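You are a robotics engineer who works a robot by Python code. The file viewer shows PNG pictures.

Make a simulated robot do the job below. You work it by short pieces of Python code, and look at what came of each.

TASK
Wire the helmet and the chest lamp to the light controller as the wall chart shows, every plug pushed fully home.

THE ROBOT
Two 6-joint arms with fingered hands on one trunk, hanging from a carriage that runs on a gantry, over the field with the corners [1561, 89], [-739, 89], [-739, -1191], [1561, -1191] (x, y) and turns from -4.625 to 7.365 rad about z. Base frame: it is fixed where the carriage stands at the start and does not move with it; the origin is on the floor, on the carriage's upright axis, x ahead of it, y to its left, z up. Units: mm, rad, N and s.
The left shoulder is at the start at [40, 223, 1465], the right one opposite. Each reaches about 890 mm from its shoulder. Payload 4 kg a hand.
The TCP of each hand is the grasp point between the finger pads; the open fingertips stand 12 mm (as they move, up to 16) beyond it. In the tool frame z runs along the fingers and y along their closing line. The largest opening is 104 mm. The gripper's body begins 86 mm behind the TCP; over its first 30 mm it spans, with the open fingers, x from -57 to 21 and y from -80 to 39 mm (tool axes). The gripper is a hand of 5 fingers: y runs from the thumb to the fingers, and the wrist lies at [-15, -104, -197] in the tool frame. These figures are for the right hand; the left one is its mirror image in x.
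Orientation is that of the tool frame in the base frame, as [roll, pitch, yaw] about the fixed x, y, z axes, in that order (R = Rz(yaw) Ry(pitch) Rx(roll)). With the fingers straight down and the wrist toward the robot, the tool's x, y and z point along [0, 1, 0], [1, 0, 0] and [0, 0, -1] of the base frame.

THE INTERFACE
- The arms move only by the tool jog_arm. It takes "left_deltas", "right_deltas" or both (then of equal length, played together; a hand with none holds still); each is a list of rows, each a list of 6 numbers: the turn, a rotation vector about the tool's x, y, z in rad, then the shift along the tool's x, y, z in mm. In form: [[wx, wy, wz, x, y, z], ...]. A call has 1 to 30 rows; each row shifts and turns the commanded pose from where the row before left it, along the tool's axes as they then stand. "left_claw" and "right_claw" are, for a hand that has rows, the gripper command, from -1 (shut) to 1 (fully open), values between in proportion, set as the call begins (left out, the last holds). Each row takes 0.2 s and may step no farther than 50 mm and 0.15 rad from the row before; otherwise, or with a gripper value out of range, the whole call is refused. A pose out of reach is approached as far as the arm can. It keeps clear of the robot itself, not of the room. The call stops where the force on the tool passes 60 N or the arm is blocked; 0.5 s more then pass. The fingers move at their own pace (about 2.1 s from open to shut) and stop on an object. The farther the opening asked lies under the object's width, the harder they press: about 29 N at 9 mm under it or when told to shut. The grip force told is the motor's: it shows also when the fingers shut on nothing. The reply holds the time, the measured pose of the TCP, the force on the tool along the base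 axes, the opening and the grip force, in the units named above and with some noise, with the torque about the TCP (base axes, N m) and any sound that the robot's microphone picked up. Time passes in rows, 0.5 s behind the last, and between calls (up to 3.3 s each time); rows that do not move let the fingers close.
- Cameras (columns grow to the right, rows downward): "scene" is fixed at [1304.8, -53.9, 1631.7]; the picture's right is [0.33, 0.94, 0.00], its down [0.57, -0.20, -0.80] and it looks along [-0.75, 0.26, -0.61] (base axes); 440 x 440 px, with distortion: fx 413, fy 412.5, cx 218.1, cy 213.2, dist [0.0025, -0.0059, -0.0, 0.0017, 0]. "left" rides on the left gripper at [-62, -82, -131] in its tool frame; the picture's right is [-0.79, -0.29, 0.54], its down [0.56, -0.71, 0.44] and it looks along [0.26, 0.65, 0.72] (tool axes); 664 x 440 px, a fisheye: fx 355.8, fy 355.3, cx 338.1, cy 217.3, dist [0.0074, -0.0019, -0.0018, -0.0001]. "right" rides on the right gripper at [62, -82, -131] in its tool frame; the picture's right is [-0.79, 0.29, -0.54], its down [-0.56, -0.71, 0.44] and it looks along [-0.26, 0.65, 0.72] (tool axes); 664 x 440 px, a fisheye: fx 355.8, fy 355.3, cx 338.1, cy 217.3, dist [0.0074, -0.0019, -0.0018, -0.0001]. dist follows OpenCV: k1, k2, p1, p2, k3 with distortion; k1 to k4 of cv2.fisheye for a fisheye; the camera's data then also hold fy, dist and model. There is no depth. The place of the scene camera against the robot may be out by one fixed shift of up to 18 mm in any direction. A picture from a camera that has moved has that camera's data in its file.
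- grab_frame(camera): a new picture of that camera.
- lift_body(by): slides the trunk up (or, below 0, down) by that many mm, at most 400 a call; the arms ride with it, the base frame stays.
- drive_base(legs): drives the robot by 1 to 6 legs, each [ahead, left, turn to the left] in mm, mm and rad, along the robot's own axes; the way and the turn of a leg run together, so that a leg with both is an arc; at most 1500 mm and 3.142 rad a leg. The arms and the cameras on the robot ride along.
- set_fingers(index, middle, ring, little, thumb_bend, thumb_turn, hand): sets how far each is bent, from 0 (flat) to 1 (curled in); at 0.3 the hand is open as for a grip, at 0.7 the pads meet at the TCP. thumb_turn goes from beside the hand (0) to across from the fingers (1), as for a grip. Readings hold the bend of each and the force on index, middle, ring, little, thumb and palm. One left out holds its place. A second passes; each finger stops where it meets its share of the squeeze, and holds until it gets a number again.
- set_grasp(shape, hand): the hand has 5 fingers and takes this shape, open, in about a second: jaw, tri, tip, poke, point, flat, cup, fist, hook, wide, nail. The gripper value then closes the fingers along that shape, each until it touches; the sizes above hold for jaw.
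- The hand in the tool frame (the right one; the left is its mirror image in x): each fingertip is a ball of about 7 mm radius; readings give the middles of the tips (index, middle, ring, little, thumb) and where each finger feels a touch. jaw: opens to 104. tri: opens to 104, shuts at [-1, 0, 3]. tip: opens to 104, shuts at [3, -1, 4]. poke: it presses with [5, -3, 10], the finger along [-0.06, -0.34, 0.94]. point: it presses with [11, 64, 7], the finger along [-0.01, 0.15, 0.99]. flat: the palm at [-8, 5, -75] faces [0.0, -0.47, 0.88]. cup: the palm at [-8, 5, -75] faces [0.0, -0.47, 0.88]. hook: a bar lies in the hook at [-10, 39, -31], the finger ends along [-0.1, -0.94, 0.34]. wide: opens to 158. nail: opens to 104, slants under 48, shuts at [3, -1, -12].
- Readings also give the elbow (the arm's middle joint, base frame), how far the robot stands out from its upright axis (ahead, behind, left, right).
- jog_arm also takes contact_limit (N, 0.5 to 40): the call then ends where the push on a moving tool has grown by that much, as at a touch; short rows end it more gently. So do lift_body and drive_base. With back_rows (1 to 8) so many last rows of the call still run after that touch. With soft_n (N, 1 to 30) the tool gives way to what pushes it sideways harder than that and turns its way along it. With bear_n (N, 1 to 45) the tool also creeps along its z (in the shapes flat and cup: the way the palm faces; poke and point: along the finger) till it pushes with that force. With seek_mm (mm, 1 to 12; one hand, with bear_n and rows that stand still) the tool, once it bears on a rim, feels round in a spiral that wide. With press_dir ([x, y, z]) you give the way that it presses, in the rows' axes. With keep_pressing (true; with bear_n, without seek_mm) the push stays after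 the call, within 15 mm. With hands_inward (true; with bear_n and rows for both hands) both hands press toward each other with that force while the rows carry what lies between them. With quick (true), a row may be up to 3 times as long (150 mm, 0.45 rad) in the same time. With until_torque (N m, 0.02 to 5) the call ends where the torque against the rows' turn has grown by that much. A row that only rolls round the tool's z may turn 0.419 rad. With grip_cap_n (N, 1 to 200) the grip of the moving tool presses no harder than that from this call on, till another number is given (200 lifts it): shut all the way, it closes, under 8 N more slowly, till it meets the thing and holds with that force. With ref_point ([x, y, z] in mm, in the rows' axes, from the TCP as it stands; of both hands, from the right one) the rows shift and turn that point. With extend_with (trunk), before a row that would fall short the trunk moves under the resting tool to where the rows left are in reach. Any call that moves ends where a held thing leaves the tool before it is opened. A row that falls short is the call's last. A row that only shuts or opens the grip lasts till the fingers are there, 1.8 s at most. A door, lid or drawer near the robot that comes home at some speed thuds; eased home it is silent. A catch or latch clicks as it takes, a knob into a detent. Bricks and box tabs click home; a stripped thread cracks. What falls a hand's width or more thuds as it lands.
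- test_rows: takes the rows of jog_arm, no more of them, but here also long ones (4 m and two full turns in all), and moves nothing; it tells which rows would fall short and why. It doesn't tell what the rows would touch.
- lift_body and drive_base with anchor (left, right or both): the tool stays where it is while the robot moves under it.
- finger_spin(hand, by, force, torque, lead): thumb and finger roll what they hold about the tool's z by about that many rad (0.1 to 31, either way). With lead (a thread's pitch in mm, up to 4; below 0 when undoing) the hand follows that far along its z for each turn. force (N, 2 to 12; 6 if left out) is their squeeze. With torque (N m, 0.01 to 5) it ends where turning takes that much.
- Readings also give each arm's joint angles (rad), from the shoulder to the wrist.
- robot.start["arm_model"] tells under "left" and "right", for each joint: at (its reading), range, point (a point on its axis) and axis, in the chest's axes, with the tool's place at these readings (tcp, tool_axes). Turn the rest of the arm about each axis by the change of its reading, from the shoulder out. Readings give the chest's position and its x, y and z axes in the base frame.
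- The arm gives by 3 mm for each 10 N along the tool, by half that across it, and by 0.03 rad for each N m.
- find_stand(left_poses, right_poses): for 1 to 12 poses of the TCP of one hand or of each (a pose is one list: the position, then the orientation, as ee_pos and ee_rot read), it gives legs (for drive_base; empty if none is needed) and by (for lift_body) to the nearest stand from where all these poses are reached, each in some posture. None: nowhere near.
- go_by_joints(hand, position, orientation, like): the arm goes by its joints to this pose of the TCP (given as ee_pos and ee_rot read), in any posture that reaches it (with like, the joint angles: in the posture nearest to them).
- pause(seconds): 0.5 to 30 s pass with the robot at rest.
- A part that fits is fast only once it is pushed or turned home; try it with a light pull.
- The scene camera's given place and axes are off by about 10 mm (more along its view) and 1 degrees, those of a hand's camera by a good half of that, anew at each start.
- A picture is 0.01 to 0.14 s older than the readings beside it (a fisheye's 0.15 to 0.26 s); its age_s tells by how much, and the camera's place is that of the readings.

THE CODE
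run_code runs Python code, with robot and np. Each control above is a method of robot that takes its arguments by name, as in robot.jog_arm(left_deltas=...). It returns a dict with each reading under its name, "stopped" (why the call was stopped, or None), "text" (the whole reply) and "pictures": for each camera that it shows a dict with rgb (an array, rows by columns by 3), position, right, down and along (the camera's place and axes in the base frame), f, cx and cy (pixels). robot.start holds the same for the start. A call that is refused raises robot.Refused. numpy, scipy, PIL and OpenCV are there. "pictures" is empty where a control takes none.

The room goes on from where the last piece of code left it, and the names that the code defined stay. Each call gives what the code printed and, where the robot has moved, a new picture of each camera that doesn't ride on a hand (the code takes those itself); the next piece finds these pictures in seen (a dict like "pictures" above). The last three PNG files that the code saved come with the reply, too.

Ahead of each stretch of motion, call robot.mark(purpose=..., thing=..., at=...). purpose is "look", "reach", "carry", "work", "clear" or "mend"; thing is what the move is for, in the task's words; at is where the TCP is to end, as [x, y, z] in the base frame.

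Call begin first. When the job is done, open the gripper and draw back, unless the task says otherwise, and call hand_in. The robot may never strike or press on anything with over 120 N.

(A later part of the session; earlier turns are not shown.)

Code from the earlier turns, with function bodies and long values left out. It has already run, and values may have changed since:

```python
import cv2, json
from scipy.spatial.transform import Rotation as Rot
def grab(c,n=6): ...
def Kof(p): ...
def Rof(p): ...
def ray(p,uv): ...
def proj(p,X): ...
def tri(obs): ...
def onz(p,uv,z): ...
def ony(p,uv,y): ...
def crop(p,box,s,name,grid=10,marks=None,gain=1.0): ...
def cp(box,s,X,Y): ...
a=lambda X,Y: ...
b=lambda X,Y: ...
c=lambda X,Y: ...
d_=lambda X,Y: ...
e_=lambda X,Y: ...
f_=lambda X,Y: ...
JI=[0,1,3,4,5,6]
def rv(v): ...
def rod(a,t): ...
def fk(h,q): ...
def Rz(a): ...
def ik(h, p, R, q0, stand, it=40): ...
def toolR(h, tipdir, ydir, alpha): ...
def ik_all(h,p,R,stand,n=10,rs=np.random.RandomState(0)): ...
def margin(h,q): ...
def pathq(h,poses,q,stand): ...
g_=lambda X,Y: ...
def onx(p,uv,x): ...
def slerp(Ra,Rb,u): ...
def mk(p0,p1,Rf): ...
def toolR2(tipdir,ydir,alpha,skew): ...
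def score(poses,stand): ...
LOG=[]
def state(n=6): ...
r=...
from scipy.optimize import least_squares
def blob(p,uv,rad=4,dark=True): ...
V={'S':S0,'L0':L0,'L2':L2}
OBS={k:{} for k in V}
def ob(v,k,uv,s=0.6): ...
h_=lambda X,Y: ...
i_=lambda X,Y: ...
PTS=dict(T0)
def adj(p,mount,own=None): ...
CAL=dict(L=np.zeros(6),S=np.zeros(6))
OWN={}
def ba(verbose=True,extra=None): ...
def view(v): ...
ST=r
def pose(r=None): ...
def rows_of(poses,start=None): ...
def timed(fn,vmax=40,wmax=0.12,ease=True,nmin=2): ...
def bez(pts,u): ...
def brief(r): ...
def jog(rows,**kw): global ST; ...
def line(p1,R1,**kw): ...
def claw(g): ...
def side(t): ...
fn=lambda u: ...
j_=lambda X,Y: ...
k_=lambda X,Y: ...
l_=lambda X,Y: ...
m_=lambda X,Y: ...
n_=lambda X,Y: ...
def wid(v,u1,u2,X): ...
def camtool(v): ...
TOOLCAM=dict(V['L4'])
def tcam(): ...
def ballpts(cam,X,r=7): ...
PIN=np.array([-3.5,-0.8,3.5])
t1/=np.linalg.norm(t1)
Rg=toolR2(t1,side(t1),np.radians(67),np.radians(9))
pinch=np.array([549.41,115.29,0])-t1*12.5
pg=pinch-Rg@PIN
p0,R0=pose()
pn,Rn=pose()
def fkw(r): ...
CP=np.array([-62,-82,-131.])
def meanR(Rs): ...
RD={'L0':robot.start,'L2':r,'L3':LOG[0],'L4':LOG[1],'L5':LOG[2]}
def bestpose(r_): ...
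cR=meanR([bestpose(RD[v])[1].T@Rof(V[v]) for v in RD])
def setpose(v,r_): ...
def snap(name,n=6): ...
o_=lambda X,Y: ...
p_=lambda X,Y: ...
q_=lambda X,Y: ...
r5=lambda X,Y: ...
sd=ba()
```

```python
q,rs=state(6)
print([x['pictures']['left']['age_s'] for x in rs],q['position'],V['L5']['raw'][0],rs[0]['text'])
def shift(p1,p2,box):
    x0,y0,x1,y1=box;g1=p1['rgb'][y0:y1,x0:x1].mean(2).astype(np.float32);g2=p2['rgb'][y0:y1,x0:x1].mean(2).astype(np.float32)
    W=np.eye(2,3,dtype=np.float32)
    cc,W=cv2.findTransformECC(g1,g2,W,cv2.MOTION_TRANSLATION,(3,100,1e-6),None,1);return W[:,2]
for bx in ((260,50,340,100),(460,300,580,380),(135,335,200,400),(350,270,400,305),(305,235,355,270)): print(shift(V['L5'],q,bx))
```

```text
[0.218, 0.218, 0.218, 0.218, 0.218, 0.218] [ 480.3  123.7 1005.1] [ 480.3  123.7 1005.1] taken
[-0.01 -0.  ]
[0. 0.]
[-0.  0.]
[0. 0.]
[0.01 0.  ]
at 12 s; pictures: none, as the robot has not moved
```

```python
Z=[[0.]*6]
def pose(r=None):
    r=r or ST; pe,Re=np.array(r['left_ee_pos'],float),Rot.from_euler('xyz',r['left_ee_rot']).as_matrix()
    pf,Rf=fkw(r); return (pe+pf)/2,meanR([Re,Rf])
def bestpose(r_): return pose(r_)
pn,Rn=pose()
t1=PTS['r1tip']-PTS['r1boot'];t1[2]=0;t1/=np.linalg.norm(t1)
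want=PTS['r1tip']-t1*(9.7+12.5); now=pn+Rn@np.array([-3.5,-0.3,3.5]);print(want,now)
d=want-now;d[2]=-3
down=Rn.T@np.array([0,0,-1.])
jog([np.r_[0,0,0,Rn.T@d].tolist()]+Z*5,bear_n=3,press_dir=down.tolist())
snap('L6');pn,Rn=pose();print('pinch',pn+Rn@np.array([-3.5,-0.3,3.5]),[pn+Rn@V['L6']['tips'][i] for i in (0,4)]);print(ST['text'])
crop(V['L6'],(0,0,664,440),2,'a.png',grid=50,marks=proj(view('L6'),[PTS[k] for k in OBS['L5']]),gain=1.3)
crop(V['L6'],(270,220,410,360),8,'b.png',gain=1.6)
```

```text
[550.27 128.64 843.33] [552.74 127.41 852.55]
{'stopped': None, 'time_s': 13.9, 'left_ee_pos': [548.9, 133.1, 851.5], 'left_ee_rot': [-3.07, 0.397, 1.637], 'left_wrist_force': [-0.1, 0.4, -0.1], 'left_wrist_torque': [0.05, -0.03, 0.0], 'left_finger_gap': 30.4, 'left_finger_force': 0.0, 'left_finger forces': [0.0, 0.0, 0.0, 0.6, 0.0, 0.1], 'left_joint angles': [0.239, 0.316, 0.0, 1.283, 0.974, -1.703, -1.138], 'chest position': [716.7, -329.5, 1422.9]} tips [-7.0, 20.3, 3.8] [-0.5, -21.9, 3.1]
EXTRA ['left_mean force: [0.25, -0.94, 2.43]', 'left_touch: [-, -, -, [54.4, 17.5, -43.8], -]', 'right_mean force: [0.08, -0.01, 0.1]', "left joints allow a turn about the tool's z of: [0.698, -3.491]"]
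pinch [549.17 129.16 849.67] [array([569.92, 126.63, 849.41]), array([527.47, 131.23, 850.28])]
time_s: 13.9
left_ee_pos: [548.9, 133.1, 851.5]
left_ee_rot: [-3.07, 0.397, 1.637]
left_wrist_force: [-0.1, 0.4, -0.1]
left_mean force: [0.25, -0.94, 2.43]
left_wrist_torque: [0.05, -0.03, 0.0]
left_finger_gap: 30.4
left_finger_force: 0.0
left_shape: tip
left_bend: [0.6, 0.93, 0.95, 0.96, 0.59, 1.0]
left_finger forces: [0.0, 0.0, 0.0, 0.6, 0.0, 0.1]
left_fingertips: [[-7.0, 20.3, 3.8], [9.8, -4.5, -46.9], [26.0, -6.7, -54.8], [42.3, -11.0, -62.1], [-0.5, -21.9, 3.1]]
left_touch: [-, -, -, [54.4, 17.5, -43.8], -]
left_joint angles: [0.239, 0.316, 0.0, 1.283, 0.974, -1.703, -1.138]
left_elbow: [447.4, -91.4, 1112.3]
right_ee_pos: [1297.6, 108.6, 993.2]
right_ee_rot: [3.141, 0.001, 2.84]
right_wrist_force: [0.6, 0.3, 0.0]
right_mean force: [0.08, -0.01, 0.1]
right_wrist_torque: [0.0, 0.01, -0.02]
right_finger_gap: 103.6
right_finger_force: 0.0
right_shape: jaw
right_bend: [0.3, 0.3, 0.3, 0.3, 0.3, 0.98]
right_finger forces: [0.0, 0.0, 0.0, 0.0, 0.1, 0.0]
right_fingertips: [[11.5, 57.9, 2.8], [-9.0, 59.3, 4.0], [-31.2, 58.7, 0.8], [-54.2, 55.6, -18.0], [0.4, -59.5, 2.6]]
right_joint angles: [0.377, 0.386, 0.0, 1.456, 0.4, -1.194, -0.047]
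right_elbow: [1108.6, -257.1, 1137.8]
left joints allow a turn about the tool's z of: [0.698, -3.491]
trunk travel left (down, up): [-674.0, 126.0]
robot x, y, heading: [717.9, -327.3, 1.272]
stands out: [668.0, 94.0, 463.0, 487.0]
chest position: [716.7, -329.5, 1422.9]
chest axes: [[0.2975, 0.9547, 0.0], [-0.9547, 0.2975, 0.0], [0.0, 0.0, 1.0]]
at 14 s; pictures: scene, a.png, b.png
```

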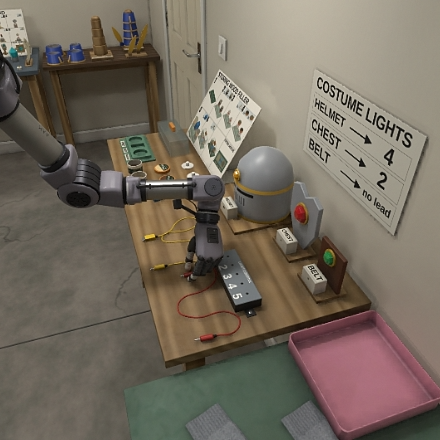

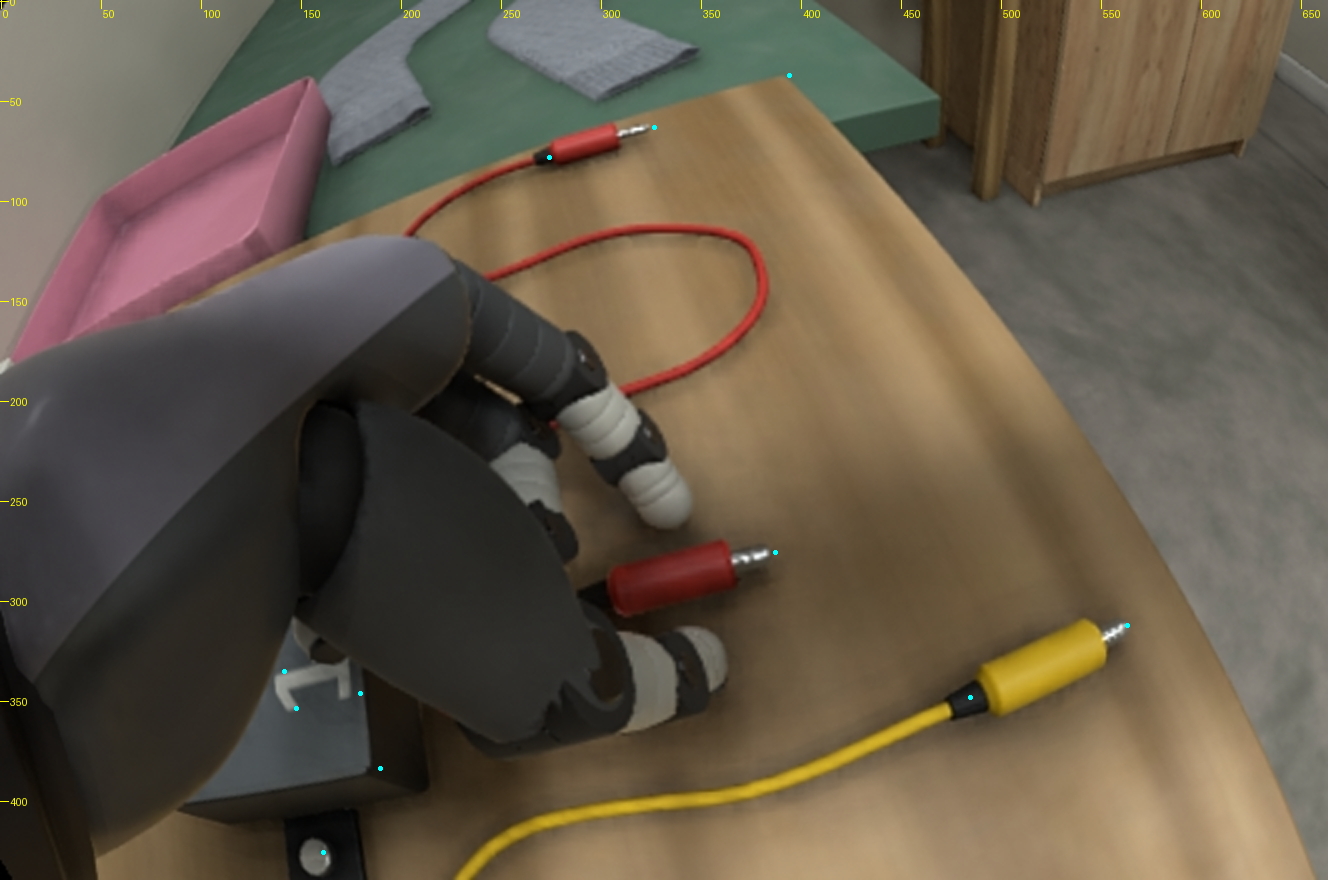

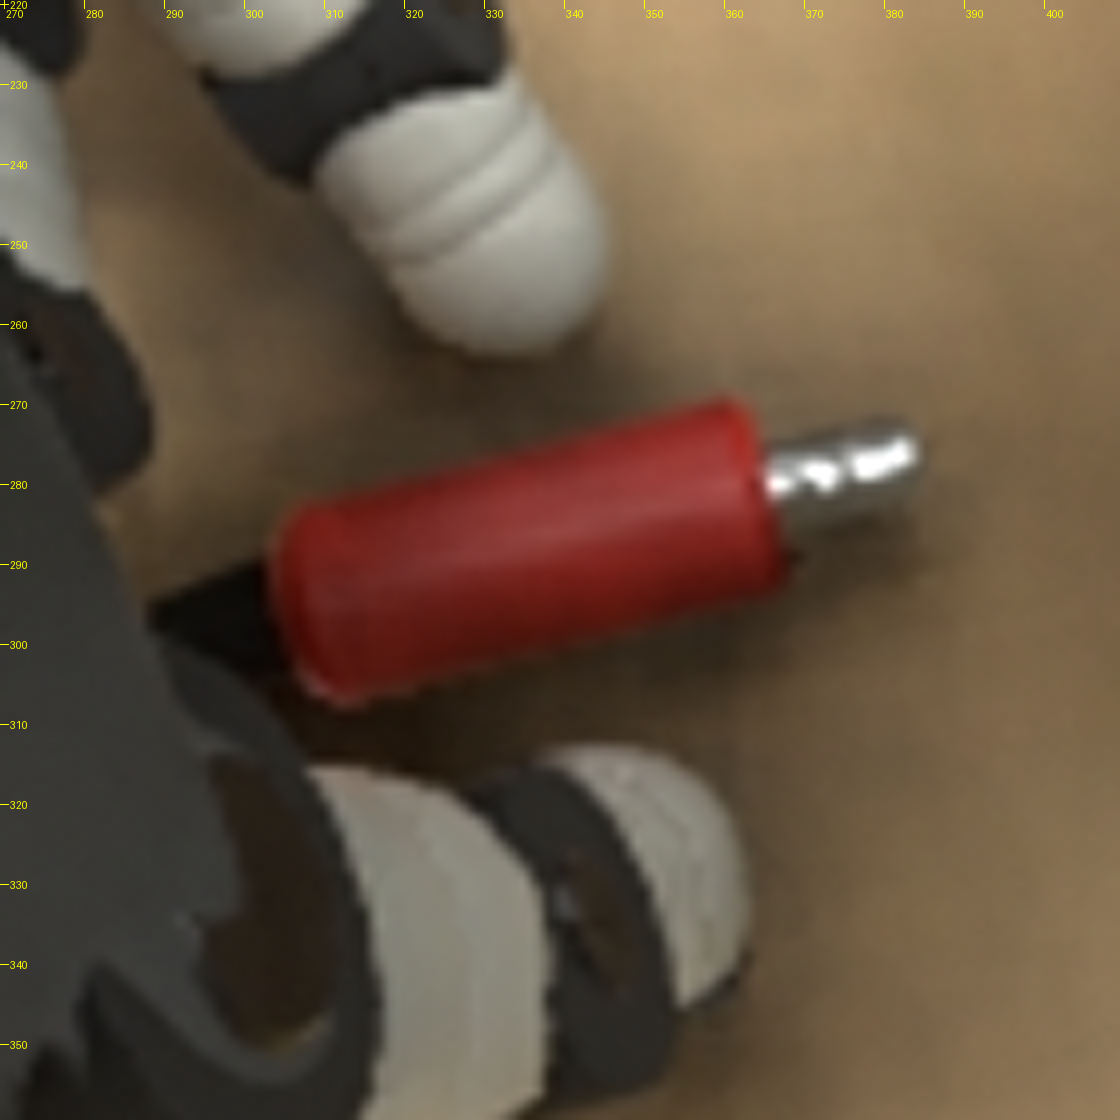

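```python
def track(va,vb,k,half=7,guess=None,nz=None):
    # carry feature k from view va to vb by a local patch match
    pa,pb=view(va),view(vb);ua=OBS[va][k][0];X=PTS[k];g=proj(pb,X)[0] if guess is None else np.array(guess)
    n=np.array([0,0,1.]) if nz is None else np.array(nz,float)
    gb=pb['rgb'].astype(np.float32);ga=pa['rgb'].astype(np.float32);s=4
    off=(np.arange(-half*s,half*s+1))/s;c0=proj(pb,X)[0]
    corners=[c0+np.array(o) for o in((0,0),(5,0),(0,5))];src=[]
    for u in corners:
        o,d=ray(pb,u);src.append(proj(pa,o+d*((X-o)@n)/(d@n))[0])
    A=np.array([(src[1]-src[0])/5,(src[2]-src[0])/5]).T
    U,W=np.meshgrid(off,off)
    T=cv2.remap(ga,(ua[0]+A[0,0]*U+A[0,1]*W).astype(np.float32),(ua[1]+A[1,0]*U+A[1,1]*W).astype(np.float32),cv2.INTER_CUBIC)
    sr=8;off2=np.arange(-(half+sr)*s,(half+sr)*s+1)/s;U,W=np.meshgrid(off2,off2)
    I=cv2.remap(gb,(g[0]+U).astype(np.float32),(g[1]+W).astype(np.float32),cv2.INTER_CUBIC)
    m=cv2.matchTemplate(I,T,cv2.TM_CCOEFF_NORMED);_,mx,_,loc=cv2.minMaxLoc(m)
    return g+np.array(loc)/s-sr,mx
for k in OBS['L5']:
    uv,sc=track('L5','L6',k,half=5);print(k,uv,round(sc,2))
    if sc>0.85: ob('L6',k,uv,OBS['L5'][k][1])
pn,Rn=pose();edge=pn+Rn@np.array([54.4,17.5,-43.8]);print('edge',edge)
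LAG={'L2':(0.002,1.0),'L3':(0.006,1.5),'L4':(0.004,1.2),'L5':(0.002,1.2)}
CON=[lambda X:np.array([(X['s2'][2]-(edge[2]+0.5))/1.0])]
TIPOBS=[]
def ba(verbose=True):
    cnt={}
    for v in OBS:
        for k in OBS[v]: cnt[k]=cnt.get(k,0)+1
    ks=[k for k in cnt if cnt[k]>=2]; vs=[v for v in OBS if v!='S' and len(OBS[v])]
    for k in ks:
        if k not in PTS: PTS[k]=tri([(view(v),OBS[v][k][0]) for v in OBS if k in OBS[v]])[0]
    x0=np.r_[CAL['L'],CAL['S'],np.concatenate([OWN.get(v,np.zeros(6)) for v in vs]),np.concatenate([PTS[k] for k in ks])]
    def f(x,pr=False):
        ml,ms=x[:6],x[6:12];own={v:x[12+6*i:18+6*i] for i,v in enumerate(vs)};X=dict(zip(ks,x[12+6*len(vs):].reshape(-1,3)))
        res=[ml[:3]/0.008,ml[3:]/3.5,ms[:3]/0.015,ms[3:]/12]
        for v in ['S']+vs:
            p=adj(V[v],ms) if v=='S' else adj(V[v],ml,own[v])
            if v!='S':
                sr,st=LAG.get(v,(0.0015,0.5)); res+= [own[v][:3]/sr,own[v][3:]/st]
            kk=[k for k in OBS[v] if k in X]
            if not kk: continue
            e=proj(p,[X[k] for k in kk])-np.array([OBS[v][k][0] for k in kk]);s=np.array([OBS[v][k][1] for k in kk])
            res.append((e/s[:,None]).ravel())
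            if pr: print(v,'rms',np.sqrt((e**2).mean()).round(2),{k:np.round(ee,1).tolist() for k,ee,ss in zip(kk,e,s) if np.linalg.norm(ee)>2.5*ss},'' if v=='S' else (own[v][:3]*1000,own[v][3:]))
        hs=[X['s%d'%i] for i in range(1,6)]
        res.append(np.concatenate([(hs[i-1]+hs[i+1]-2*hs[i])/0.05 for i in (1,2,3)]))
        res.append(np.array([X[k][2]-hs[2][2] for k in('s1','s5','cA','cB','cC','cD')])/np.array([.05,.05,.5,.5,.5,.5]))
        res.append(np.array([X[k][2]-hs[2][2] for k in X if k[0]=='n']+[0])/0.2)
        res.append(np.array([X[k][2]-X['chFL'][2] for k in('chFR','chBL','chBR','heFL','heFR','heBL','heBR','beFL','beFR','beBL')])/1.0)
        for c_ in CON: res.append(c_(X))
        if TIPOBS:
            e=proj(adj(TOOLCAM,ml),[t[0] for t in TIPOBS])-np.array([t[1] for t in TIPOBS]);res.append(e.ravel()/1.5)
            if pr: print('tips',e.round(1).tolist())
        return np.concatenate(res)
    sc=np.ones(len(x0)); sc[:12+6*len(vs)]=np.tile([.003]*3+[1]*3,2+len(vs))
    s=least_squares(f,x0,x_scale=sc,loss='soft_l1',f_scale=2.,max_nfev=25);x=s.x
    CAL['L'],CAL['S']=x[:6],x[6:12]
    for i,v in enumerate(vs): OWN[v]=x[12+6*i:18+6*i]
    for k,X in zip(ks,x[12+6*len(vs):].reshape(-1,3)): PTS[k]=X
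    C=np.sqrt(np.diag(np.linalg.inv(s.jac.T@s.jac)))
    if verbose:
        f(x,True);print('L',CAL['L'][:3]*1000,CAL['L'][3:],'+-',C[:3]*1000,C[3:6]);print('S',CAL['S'][:3]*1000,CAL['S'][3:])
    return dict(zip(ks,C[12+6*len(vs):].reshape(-1,3)))
TIPOBS+=[((-7.1,20.3,3.7),r5(500,250)),((-0.3,-21.9,3.2),r5(622,868)),((-11,58.4,2.9),(317.5,192.5)),((10.3,59.2,3.8),(289.5,214.5)),((0.2,-59.5,1.8),(373.5,408))]
sd=ba()
for k in ('s1','s2','s4','cA','n1a','chS','r1tip','r1boot','y1tip','y1boot','r2tip','r2boot','tab'): print(k,PTS[k],sd[k])
```

```text
cA [185.48 386.19] 0.99
scrL [157.22 427.73] 0.95
r2tip [323.6   63.31] 0.94
r2boot [270.91  77.6 ] 0.99
tab [391.05  36.79] 1.0
y1tip [562.97 313.19] 0.97
y1boot [484.45 349.06] 0.97
r1tip [384.29 276.76] 0.99
n1a [136.99 336.78] 0.94
n1b [175.01 347.93] 0.99
n1c [143.14 355.42] 1.0
edge [565.48 201.54 869.71]
S rms 0.27 {} 
L0 rms 0.26 {} (array([-0.17, -0.17,  0.15]), array([ 0.27,  0.06, -0.09]))
L2 rms 0.24 {} (array([0.52, 0.2 , 0.31]), array([-0.68, -0.15,  0.37]))
L3 rms 0.23 {} (array([ 6.74,  3.21, 12.29]), array([-0.91,  1.  ,  1.69]))
L4 rms 0.37 {} (array([1.11, 0.51, 4.92]), array([0.11, 0.51, 1.09]))
L5 rms 0.16 {} (array([ 0.04,  0.48, -0.38]), array([-1.27,  0.91,  0.96]))
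L6 rms 0.29 {} (array([-0.33, -0.2 , -0.94]), array([ 0.16, -0.4 , -0.44]))
tips [[0.7, -2.0], [-0.3, 1.1], [1.0, 0.4], [1.5, -0.6], [-0.8, 0.8]]
L [-2.98 -3.67  3.94] [3.79 0.98 0.24] +- [2.41 2.16 2.79] [0.49 0.62 0.81]
S [ 4.82 -7.67 -4.52] [11.62 -0.53 -3.04]
s1 [540.54 241.56 869.84] [0.61 0.59 0.81]
s2 [575.62 241.53 869.84] [0.63 0.6  0.81]
s4 [645.77 241.46 869.84] [0.71 0.67 0.81]
cA [515.42 201.7  869.18] [0.62 0.65 0.96]
n1a [543.48 226.57 869.85] [0.62 0.63 0.83]
chS [535.93 401.5  880.24] [0.95 0.95 1.24]
r1tip [547.92 106.91 845.93] [0.74 0.58 1.32]
r1boot [551.63 149.31 846.59] [0.76 0.75 1.52]
y1tip [497.03  35.69 845.71] [0.71 0.77 1.32]
y1boot [497.81  78.52 847.01] [0.66 0.66 1.42]
r2tip [752.17  85.84 846.23] [1.28 0.9  1.18]
r2boot [755.89 133.28 846.53] [1.21 0.9  1.14]
tab [778.99  12.42 840.04] [2.72 1.29 1.98]
at 14 s; pictures: none, as the robot has not moved
```

```python
PIN=np.array([-3.5,-0.5,3.5])
pn,Rn=pose()
t1=PTS['r1tip']-PTS['r1boot'];t1[2]=0;t1/=np.linalg.norm(t1)
Rg=toolR2(t1,side(t1),np.radians(68.5),np.radians(7.5))
want=PTS['r1tip']-t1*(9.7+11.1); want[2]=849.3
pg=want-Rg@PIN
print(pg-pn,Rot.from_matrix(Rg@Rn.T).as_rotvec(), 'little',pg+Rg@np.array([54.4,17.5,-43.8]))
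down=Rg.T@np.array([0,0,-1.])
jog(rows_of([(pg,Rg)])+Z*5,bear_n=3,press_dir=down.tolist())
snap('L7');pn,Rn=pose();print('pinch',pn+Rn@PIN,[pn+Rn@V['L7']['tips'][i] for i in (0,4)])
crop(V['L7'],(270,220,410,360),8,'b.png',gain=1.6,marks=proj(view('L7'),[PTS['r1tip']]))
```

```text
[ 0.75 -1.58 -0.26] [ 0.03 -0.02 -0.01] little [566.34 199.39 871.41]
{'stopped': None, 'time_s': 15.3, 'left_ee_pos': [551.9, 133.7, 850.9], 'left_ee_rot': [-3.093, 0.372, 1.632], 'left_wrist_force': [-0.9, 0.8, 5.2], 'left_wrist_torque': [0.0, 0.12, -0.04], 'left_finger_gap': 24.4, 'left_finger_force': 0.1, 'left_finger forces': [0.0, 0.1, 0.0, 0.1, 4.9, 0.1], 'left_joint angles': [0.216, 0.323, 0.0, 1.314, 0.993, -1.682, -1.145], 'chest position': [716.5, -329.3, 1423.0]} tips [-6.9, 18.9, 4.6] [-0.3, -20.9, 4.4]
EXTRA ['left_mean force: [-0.16, 0.11, 3.76]', 'left_touch: [-, -, -, -, [4.1, -23.9, 11.7]]', 'right_mean force: [-0.05, -0.08, -0.22]', "left joints allow a turn about the tool's z of: [0.873, -3.491]"]
pinch [551.07 129.   849.24] [array([570.59, 126.26, 848.57]), array([530.51, 130.78, 848.17])]
at 15 s; pictures: scene, b.png
```

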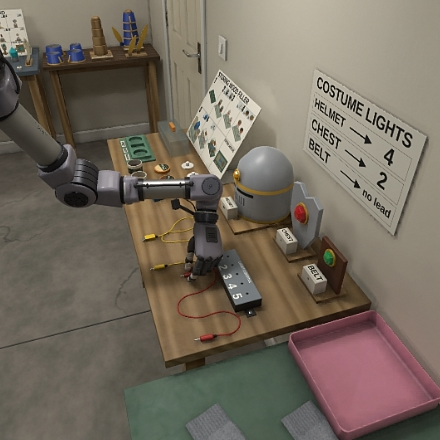

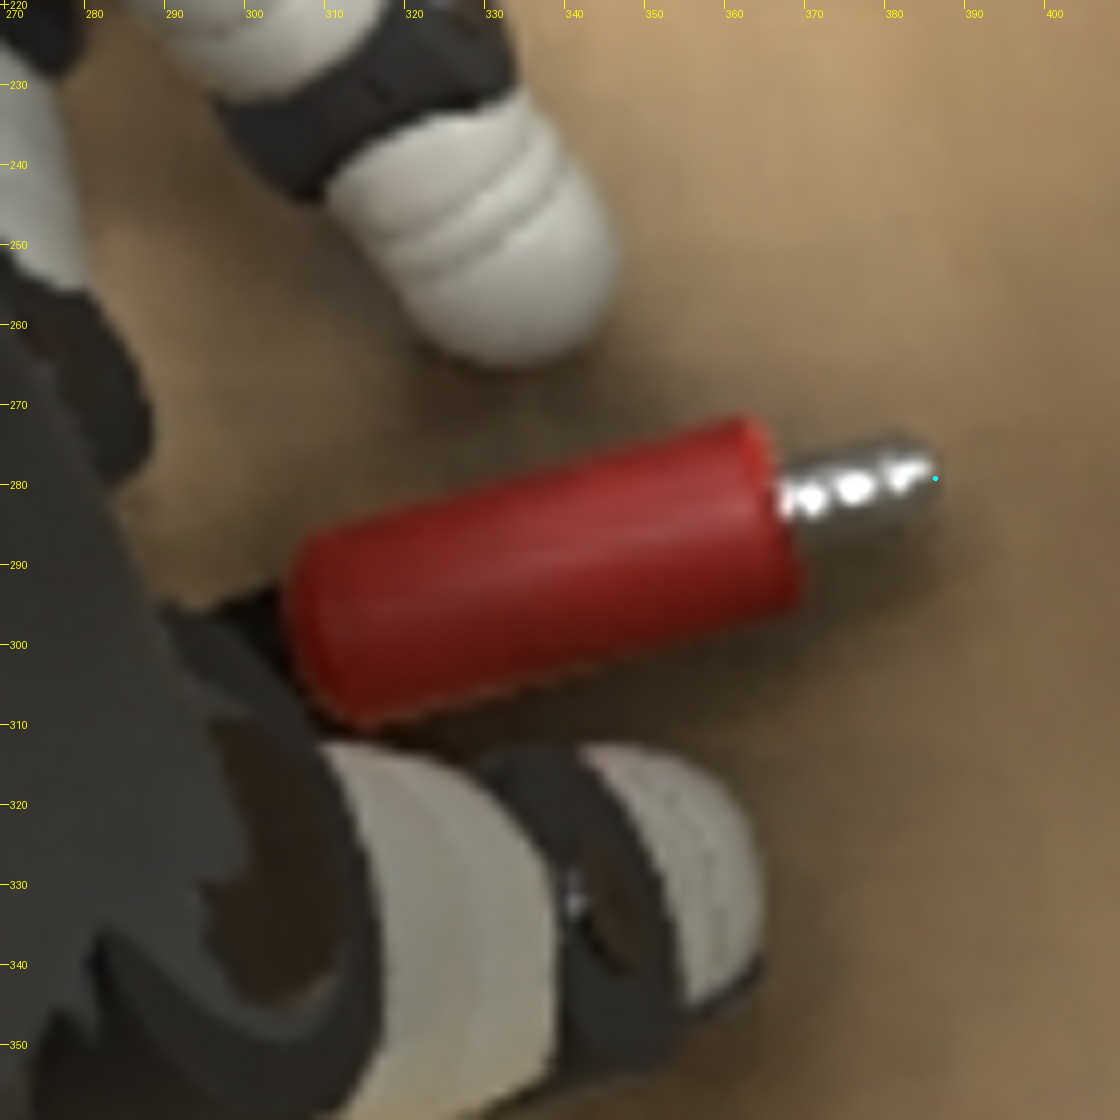

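```python
pn,Rn=pose()
th=pn+Rn@np.array([-0.3,-20.9,4.4])
Q=rv(np.array([0,1.,0])*np.radians(2.5))
p2=th+Q@(pn-th)+np.array([-0.6,-0.7,0.2]);R2_=Q@Rn
print(p2+R2_@np.array([-6.9,18.9,4.6]),p2+R2_@np.array([54.4,17.5,-43.8]))
down=R2_.T@np.array([0,0,-1.])
jog(rows_of([(p2,R2_)])+Z*6,bear_n=2,press_dir=down.tolist(),left_claw=-1,grip_cap_n=6)
snap('L8');pn,Rn=pose();print('pinch',pn+Rn@PIN,[pn+Rn@V['L8']['tips'][i] for i in (0,4)])
crop(V['L8'],(270,220,410,360),8,'b.png',gain=1.6,marks=proj(view('L8'),[PTS['r1tip']]))
```

```text
[569.97 125.56 847.02] [567.43 200.18 870.01]
{'stopped': None, 'time_s': 17.2, 'left_ee_pos': [551.0, 131.2, 851.9], 'left_ee_rot': [-3.044, 0.366, 1.648], 'left_wrist_force': [0.2, 0.3, 2.9], 'left_wrist_torque': [-0.02, -0.02, 0.01], 'left_finger_gap': 6.0, 'left_finger_force': 3.1, 'left_finger forces': [4.0, 0.0, 0.0, 0.0, 3.4, 0.0], 'left_joint angles': [0.209, 0.307, 0.0, 1.339, 0.937, -1.695, -1.121], 'chest position': [716.7, -329.4, 1423.0]} tips [-5.5, 9.2, 3.9] [-0.3, -12.3, 2.5]
EXTRA ['left_mean force: [0.05, 0.0, 2.51]', 'left_touch: [[-3.4, 4.9, 6.2], -, -, -, [-0.1, -5.7, 5.3]]', 'right_mean force: [-0.02, -0.03, 0.02]', "left joints allow a turn about the tool's z of: [0.873, -3.491]"]
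pinch [550.07 126.68 849.68] [array([559.83, 125.08, 849.15]), array([538.17, 129.54, 850.53])]
at 17 s; pictures: scene, b.png
```

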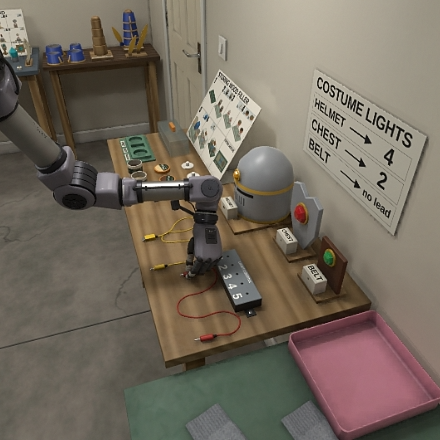

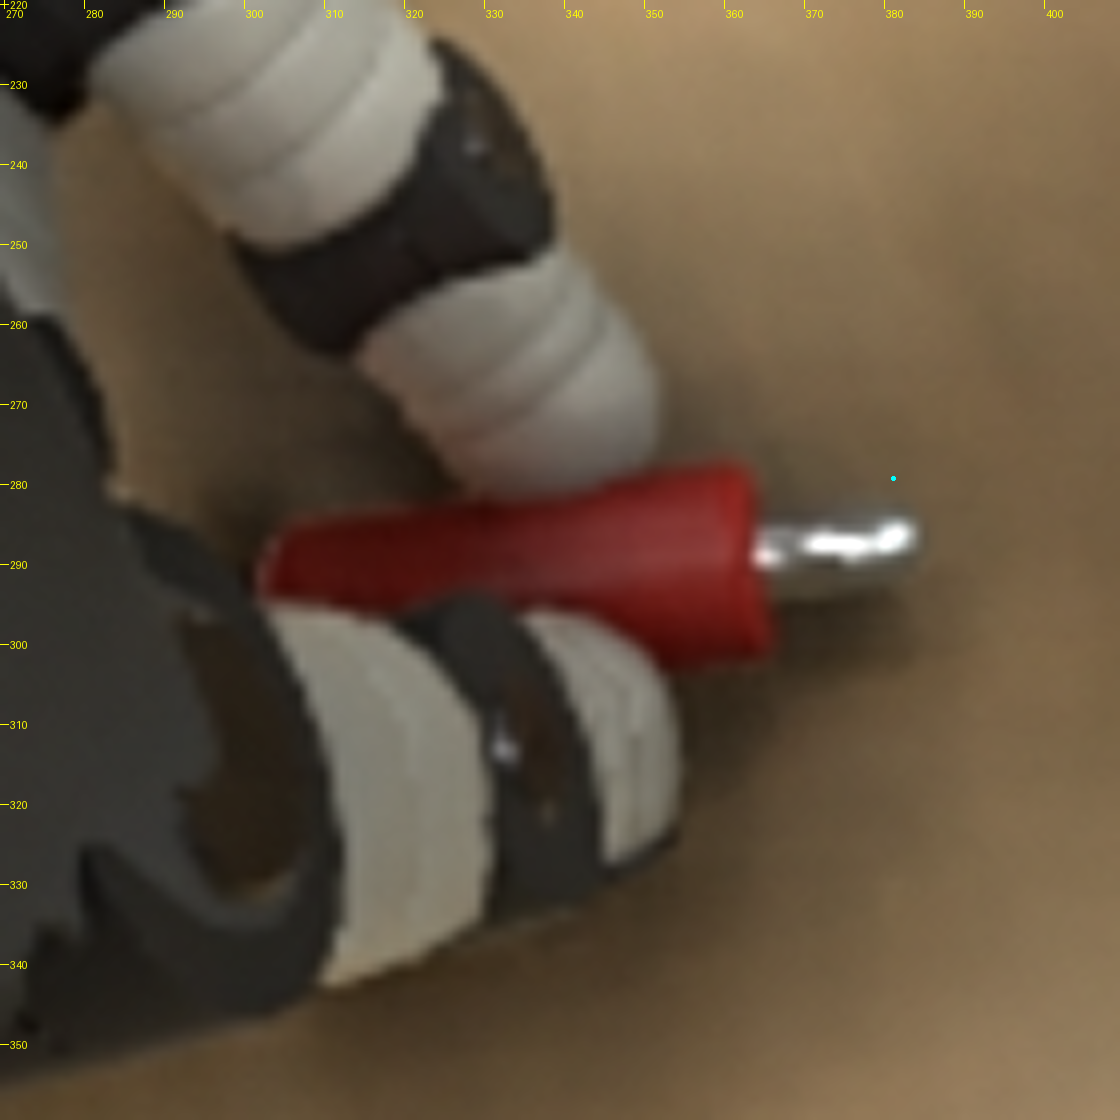

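```python
robot.mark(purpose='mend',thing='red lead, controller plug',at=[551,131,850])
pn,Rn=pose();down=Rn.T@np.array([0,0,-1.])
jog(Z*6,bear_n=5,press_dir=down.tolist(),left_claw=claw(17))
snap('L9');pn,Rn=pose();print('pinch',pn+Rn@PIN,[pn+Rn@V['L9']['tips'][i] for i in (0,4)])
crop(V['L9'],(270,220,410,360),8,'b.png',gain=1.6,marks=proj(view('L9'),[PTS['r1tip']]))
```

```text
{'stopped': None, 'time_s': 19.3, 'left_ee_pos': [550.8, 131.4, 852.2], 'left_ee_rot': [-3.047, 0.365, 1.646], 'left_wrist_force': [-0.5, 0.8, 2.4], 'left_wrist_torque': [0.0, -0.05, -0.01], 'left_finger_gap': 15.3, 'left_finger_force': 0.1, 'left_finger forces': [3.0, 0.0, 0.0, 0.0, 0.1, 0.0], 'left_joint angles': [0.209, 0.307, 0.0, 1.339, 0.939, -1.695, -1.121], 'chest position': [716.6, -329.4, 1422.9]} tips [-6.4, 15.4, 3.8] [0.6, -15.9, 2.9]
EXTRA ['left_mean force: [-0.76, -0.27, 2.03]', 'left_touch: [[-3.0, 15.9, 12.1], -, -, -, -]', 'right_mean force: [0.02, 0.09, -0.1]', "left joints allow a turn about the tool's z of: [0.873, -3.491]"]
pinch [550.08 126.73 849.87] [array([566.09, 124.58, 849.22]), array([534.51, 130.14, 850.32])]
at 19 s; pictures: scene, b.png
```

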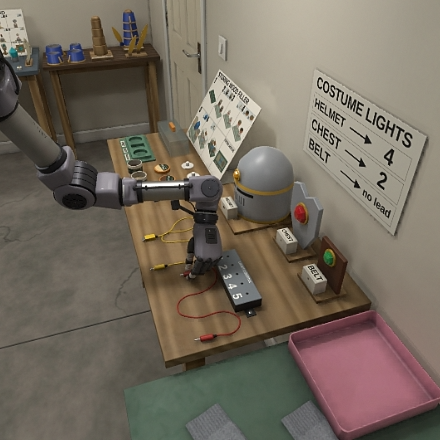

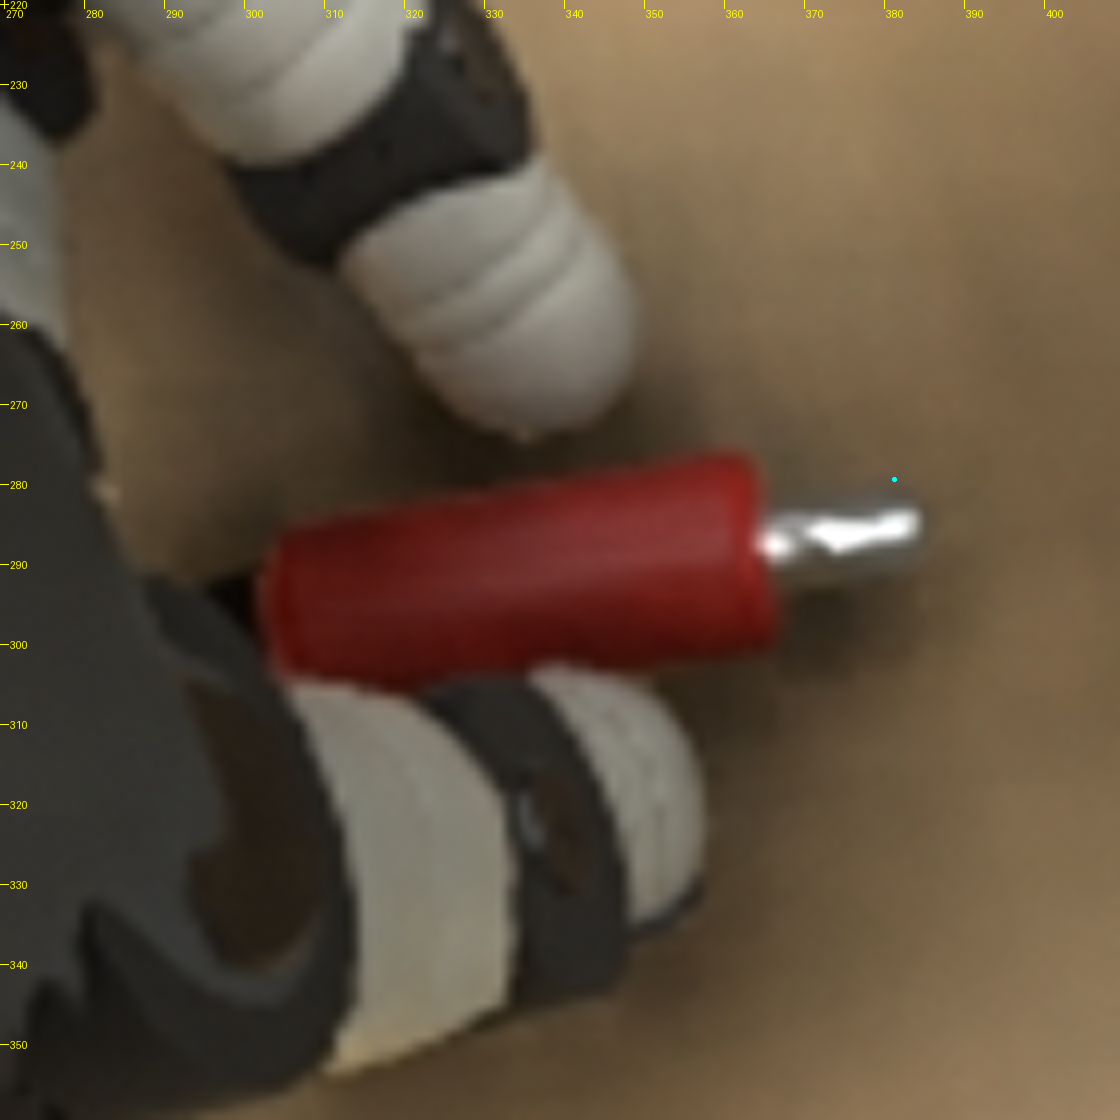

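```python
pn,Rn=pose()
ix=pn+Rn@np.array([-3.0,15.9,12.1]); ax=Rn@np.array([np.sin(np.radians(68.5)),0.2,-np.cos(np.radians(68.5))]);ax[2]=0;ax/=np.linalg.norm(ax)
Q=rv(-ax*np.radians(3.0))
p2=ix+Q@(pn-ix)+np.array([0,0.3,-0.3]);R2_=Q@Rn
print(ix,p2+R2_@np.array([0.6,-15.9,2.9]),p2+R2_@np.array([54.4,17.5,-43.8]))
down=R2_.T@np.array([0,0,-1.])
jog(rows_of([(p2,R2_)])+Z*3,bear_n=5,press_dir=down.tolist())
pn,Rn=pose();print([pn+Rn@np.array(ST['left_fingertips'][i]) for i in (0,4)])
ff=ST['left_finger forces']
if ff[3]<0.4 and (pn+Rn@np.array(ST['left_fingertips'][4]))[2]<849.6:
    jog(Z*4,left_claw=-1,grip_cap_n=12)
snap('L10');pn,Rn=pose();print('pinch',pn+Rn@PIN,[pn+Rn@V['L10']['tips'][i] for i in (0,4)])
crop(V['L10'],(270,220,410,360),8,'b.png',gain=1.6)
```

```text
[565.79 124.75 840.25] [534.03 130.51 848.34] [565.53 199.08 870.62]
{'stopped': None, 'time_s': 20.5, 'left_ee_pos': [549.0, 132.7, 852.5], 'left_ee_rot': [-3.101, 0.377, 1.629], 'left_wrist_force': [-0.4, 0.3, 5.7], 'left_wrist_torque': [0.0, 0.08, 0.02], 'left_finger_gap': 16.3, 'left_finger_force': 0.1, 'left_finger forces': [0.1, 0.0, 0.0, 0.0, 5.5, 0.0], 'left_joint angles': [0.22, 0.33, 0.0, 1.302, 1.007, -1.684, -1.15], 'chest position': [716.6, -329.3, 1422.9]} tips [-6.9, 14.8, 4.9] [-0.8, -16.5, 3.3]
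EXTRA ['left_mean force: [-0.19, -0.63, 5.45]', 'left_touch: [-, -, -, -, [4.5, -17.8, 11.4]]', 'right_mean force: [0.07, 0.03, -0.06]', "left joints allow a turn about the tool's z of: [0.873, -3.316]"]
[array([564.  , 125.48, 849.35]), array([532.45, 130.39, 849.79])]
pinch [548.57 128.5  849.99] [array([564.  , 125.48, 849.35]), array([532.45, 130.39, 849.79])]
at 20 s; pictures: scene, b.png
```

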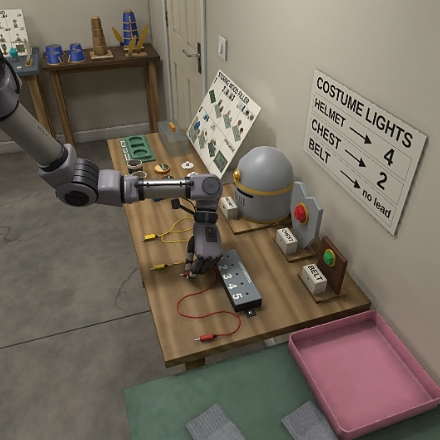

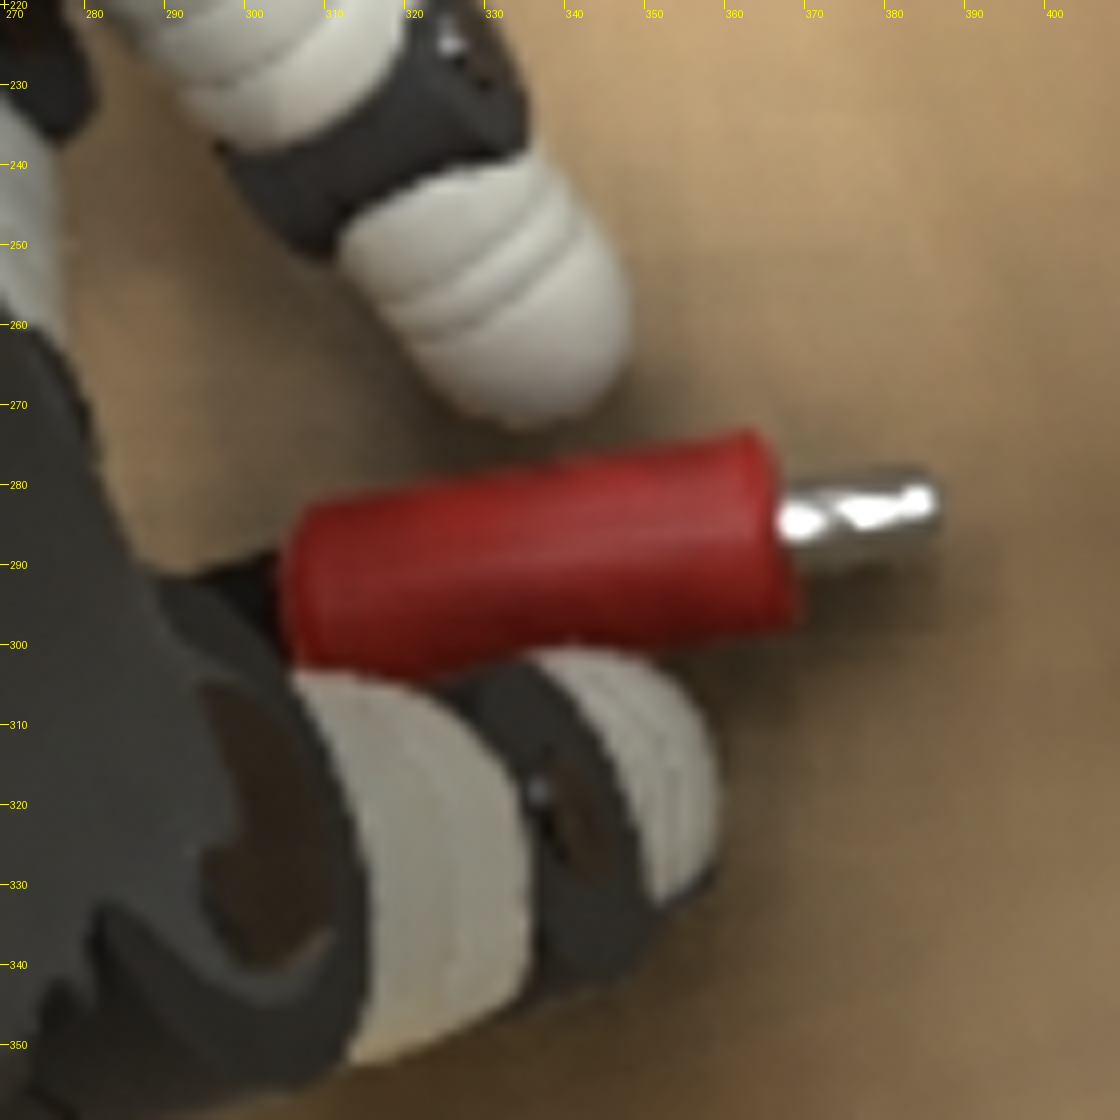

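```python
jog(Z*4,left_claw=-1,grip_cap_n=14)
snap('L11');pn,Rn=pose();print('pinch',pn+Rn@PIN,[pn+Rn@V['L11']['tips'][i] for i in (0,4)])
crop(V['L11'],(270,220,410,360),8,'b.png',gain=1.6)
```

```text
{'stopped': None, 'time_s': 22.2, 'left_ee_pos': [549.1, 133.6, 852.1], 'left_ee_rot': [-3.1, 0.381, 1.626], 'left_wrist_force': [-2.4, -1.1, 6.4], 'left_wrist_torque': [0.0, 0.06, 0.02], 'left_finger_gap': 3.2, 'left_finger_force': 13.9, 'left_finger forces': [12.4, 0.0, 0.1, 0.1, 17.4, 0.0], 'left_joint angles': [0.22, 0.33, 0.0, 1.304, 1.009, -1.686, -1.148], 'chest position': [716.4, -329.3, 1422.9]} tips [-5.8, 6.4, 4.2] [-0.4, -12.0, 3.0]
EXTRA ['left_mean force: [-1.53, -0.88, 7.23]', 'left_touch: [[-3.9, 2.3, 5.8], -, -, -, [1.6, -9.8, 6.2]]', 'right_mean force: [0.08, -0.22, -0.11]', "left joints allow a turn about the tool's z of: [0.873, -3.316]"]
pinch [548.7  128.87 850.21] [array([555.7 , 126.76, 850.15]), array([537.07, 131.46, 849.97])]
at 22 s; pictures: scene, b.png
```

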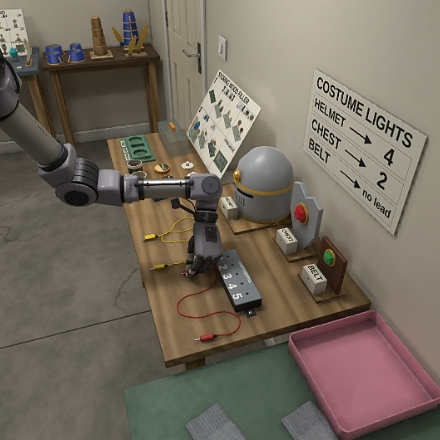

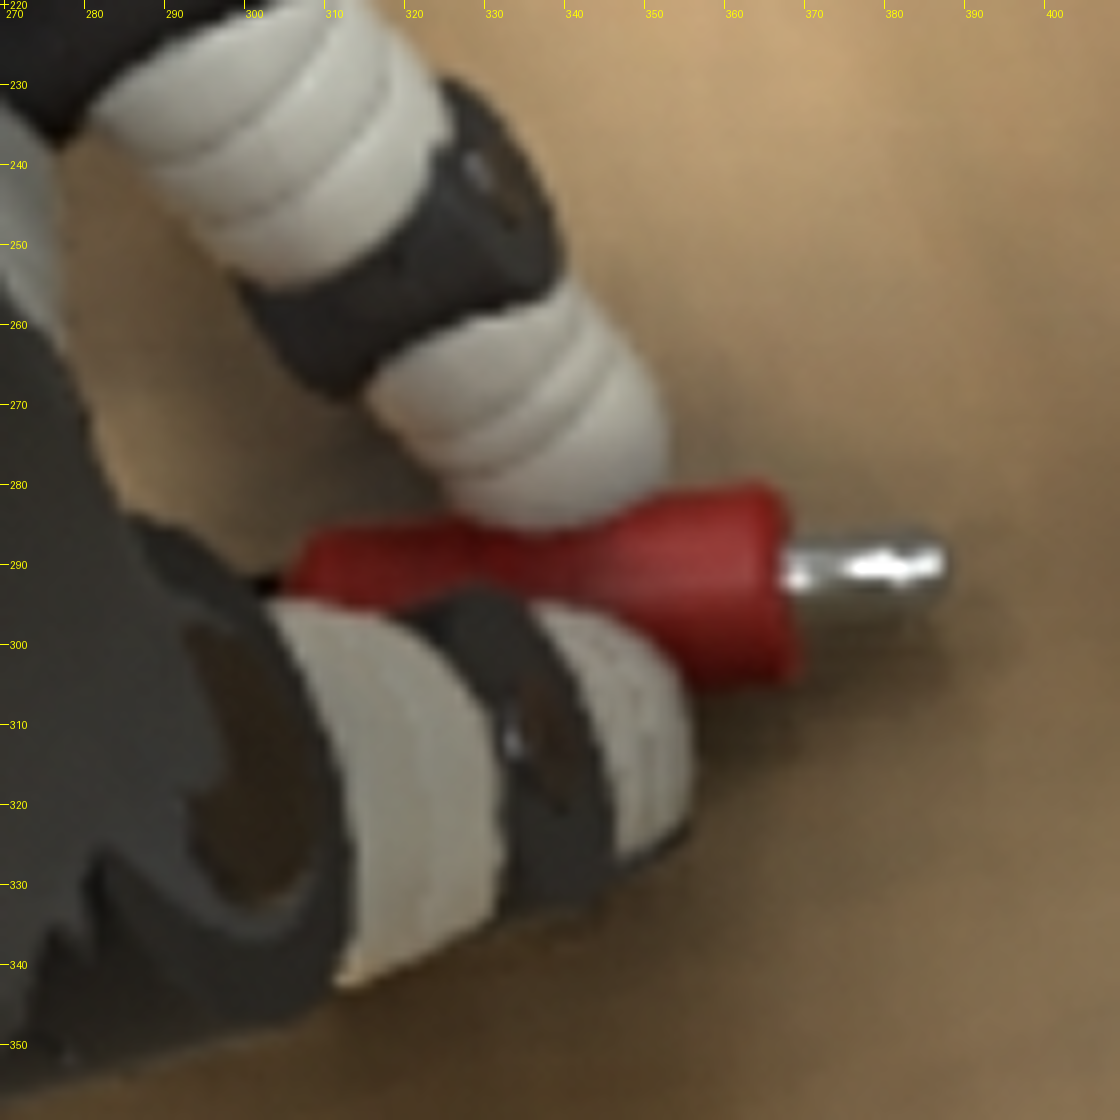

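```python
robot.mark(purpose='carry',thing='red lead, controller plug',at=[575,238,885])
pn,Rn=pose()
jog(rows_of([(pn+np.array([0,-0.2*dz,dz]),Rn) for dz in (4,11,18)])+Z*2)
snap('L12');pn,Rn=pose()
crop(V['L12'],(270,220,410,360),8,'b.png',gain=1.6)
```

```text
{'stopped': 'stopped in row 4 (left hand): the held thing left the tool; the commanded pose is now the measured one', 'time_s': 23.4, 'left_ee_pos': [549.6, 128.9, 865.3], 'left_ee_rot': [-3.104, 0.379, 1.625], 'left_wrist_force': [-0.8, -0.1, -0.3], 'left_wrist_torque': [0.0, -0.01, -0.01], 'left_finger_gap': 0.0, 'left_finger_force': 13.8, 'left_finger forces': [0.0, 0.1, 0.0, 0.1, 0.1, 0.0], 'left_joint angles': [0.195, 0.347, 0.0, 1.375, 1.035, -1.707, -1.107], 'chest position': [716.7, -329.4, 1422.9]} tips [-4.4, -1.4, 2.0] [2.1, -2.4, 0.9]
EXTRA ["left joints allow a turn about the tool's z of: [0.524, -3.316]", 'stopped in row 4 (left hand): the held thing left the tool; the commanded pose is now the measured one']
at 23 s; pictures: scene, b.png
```

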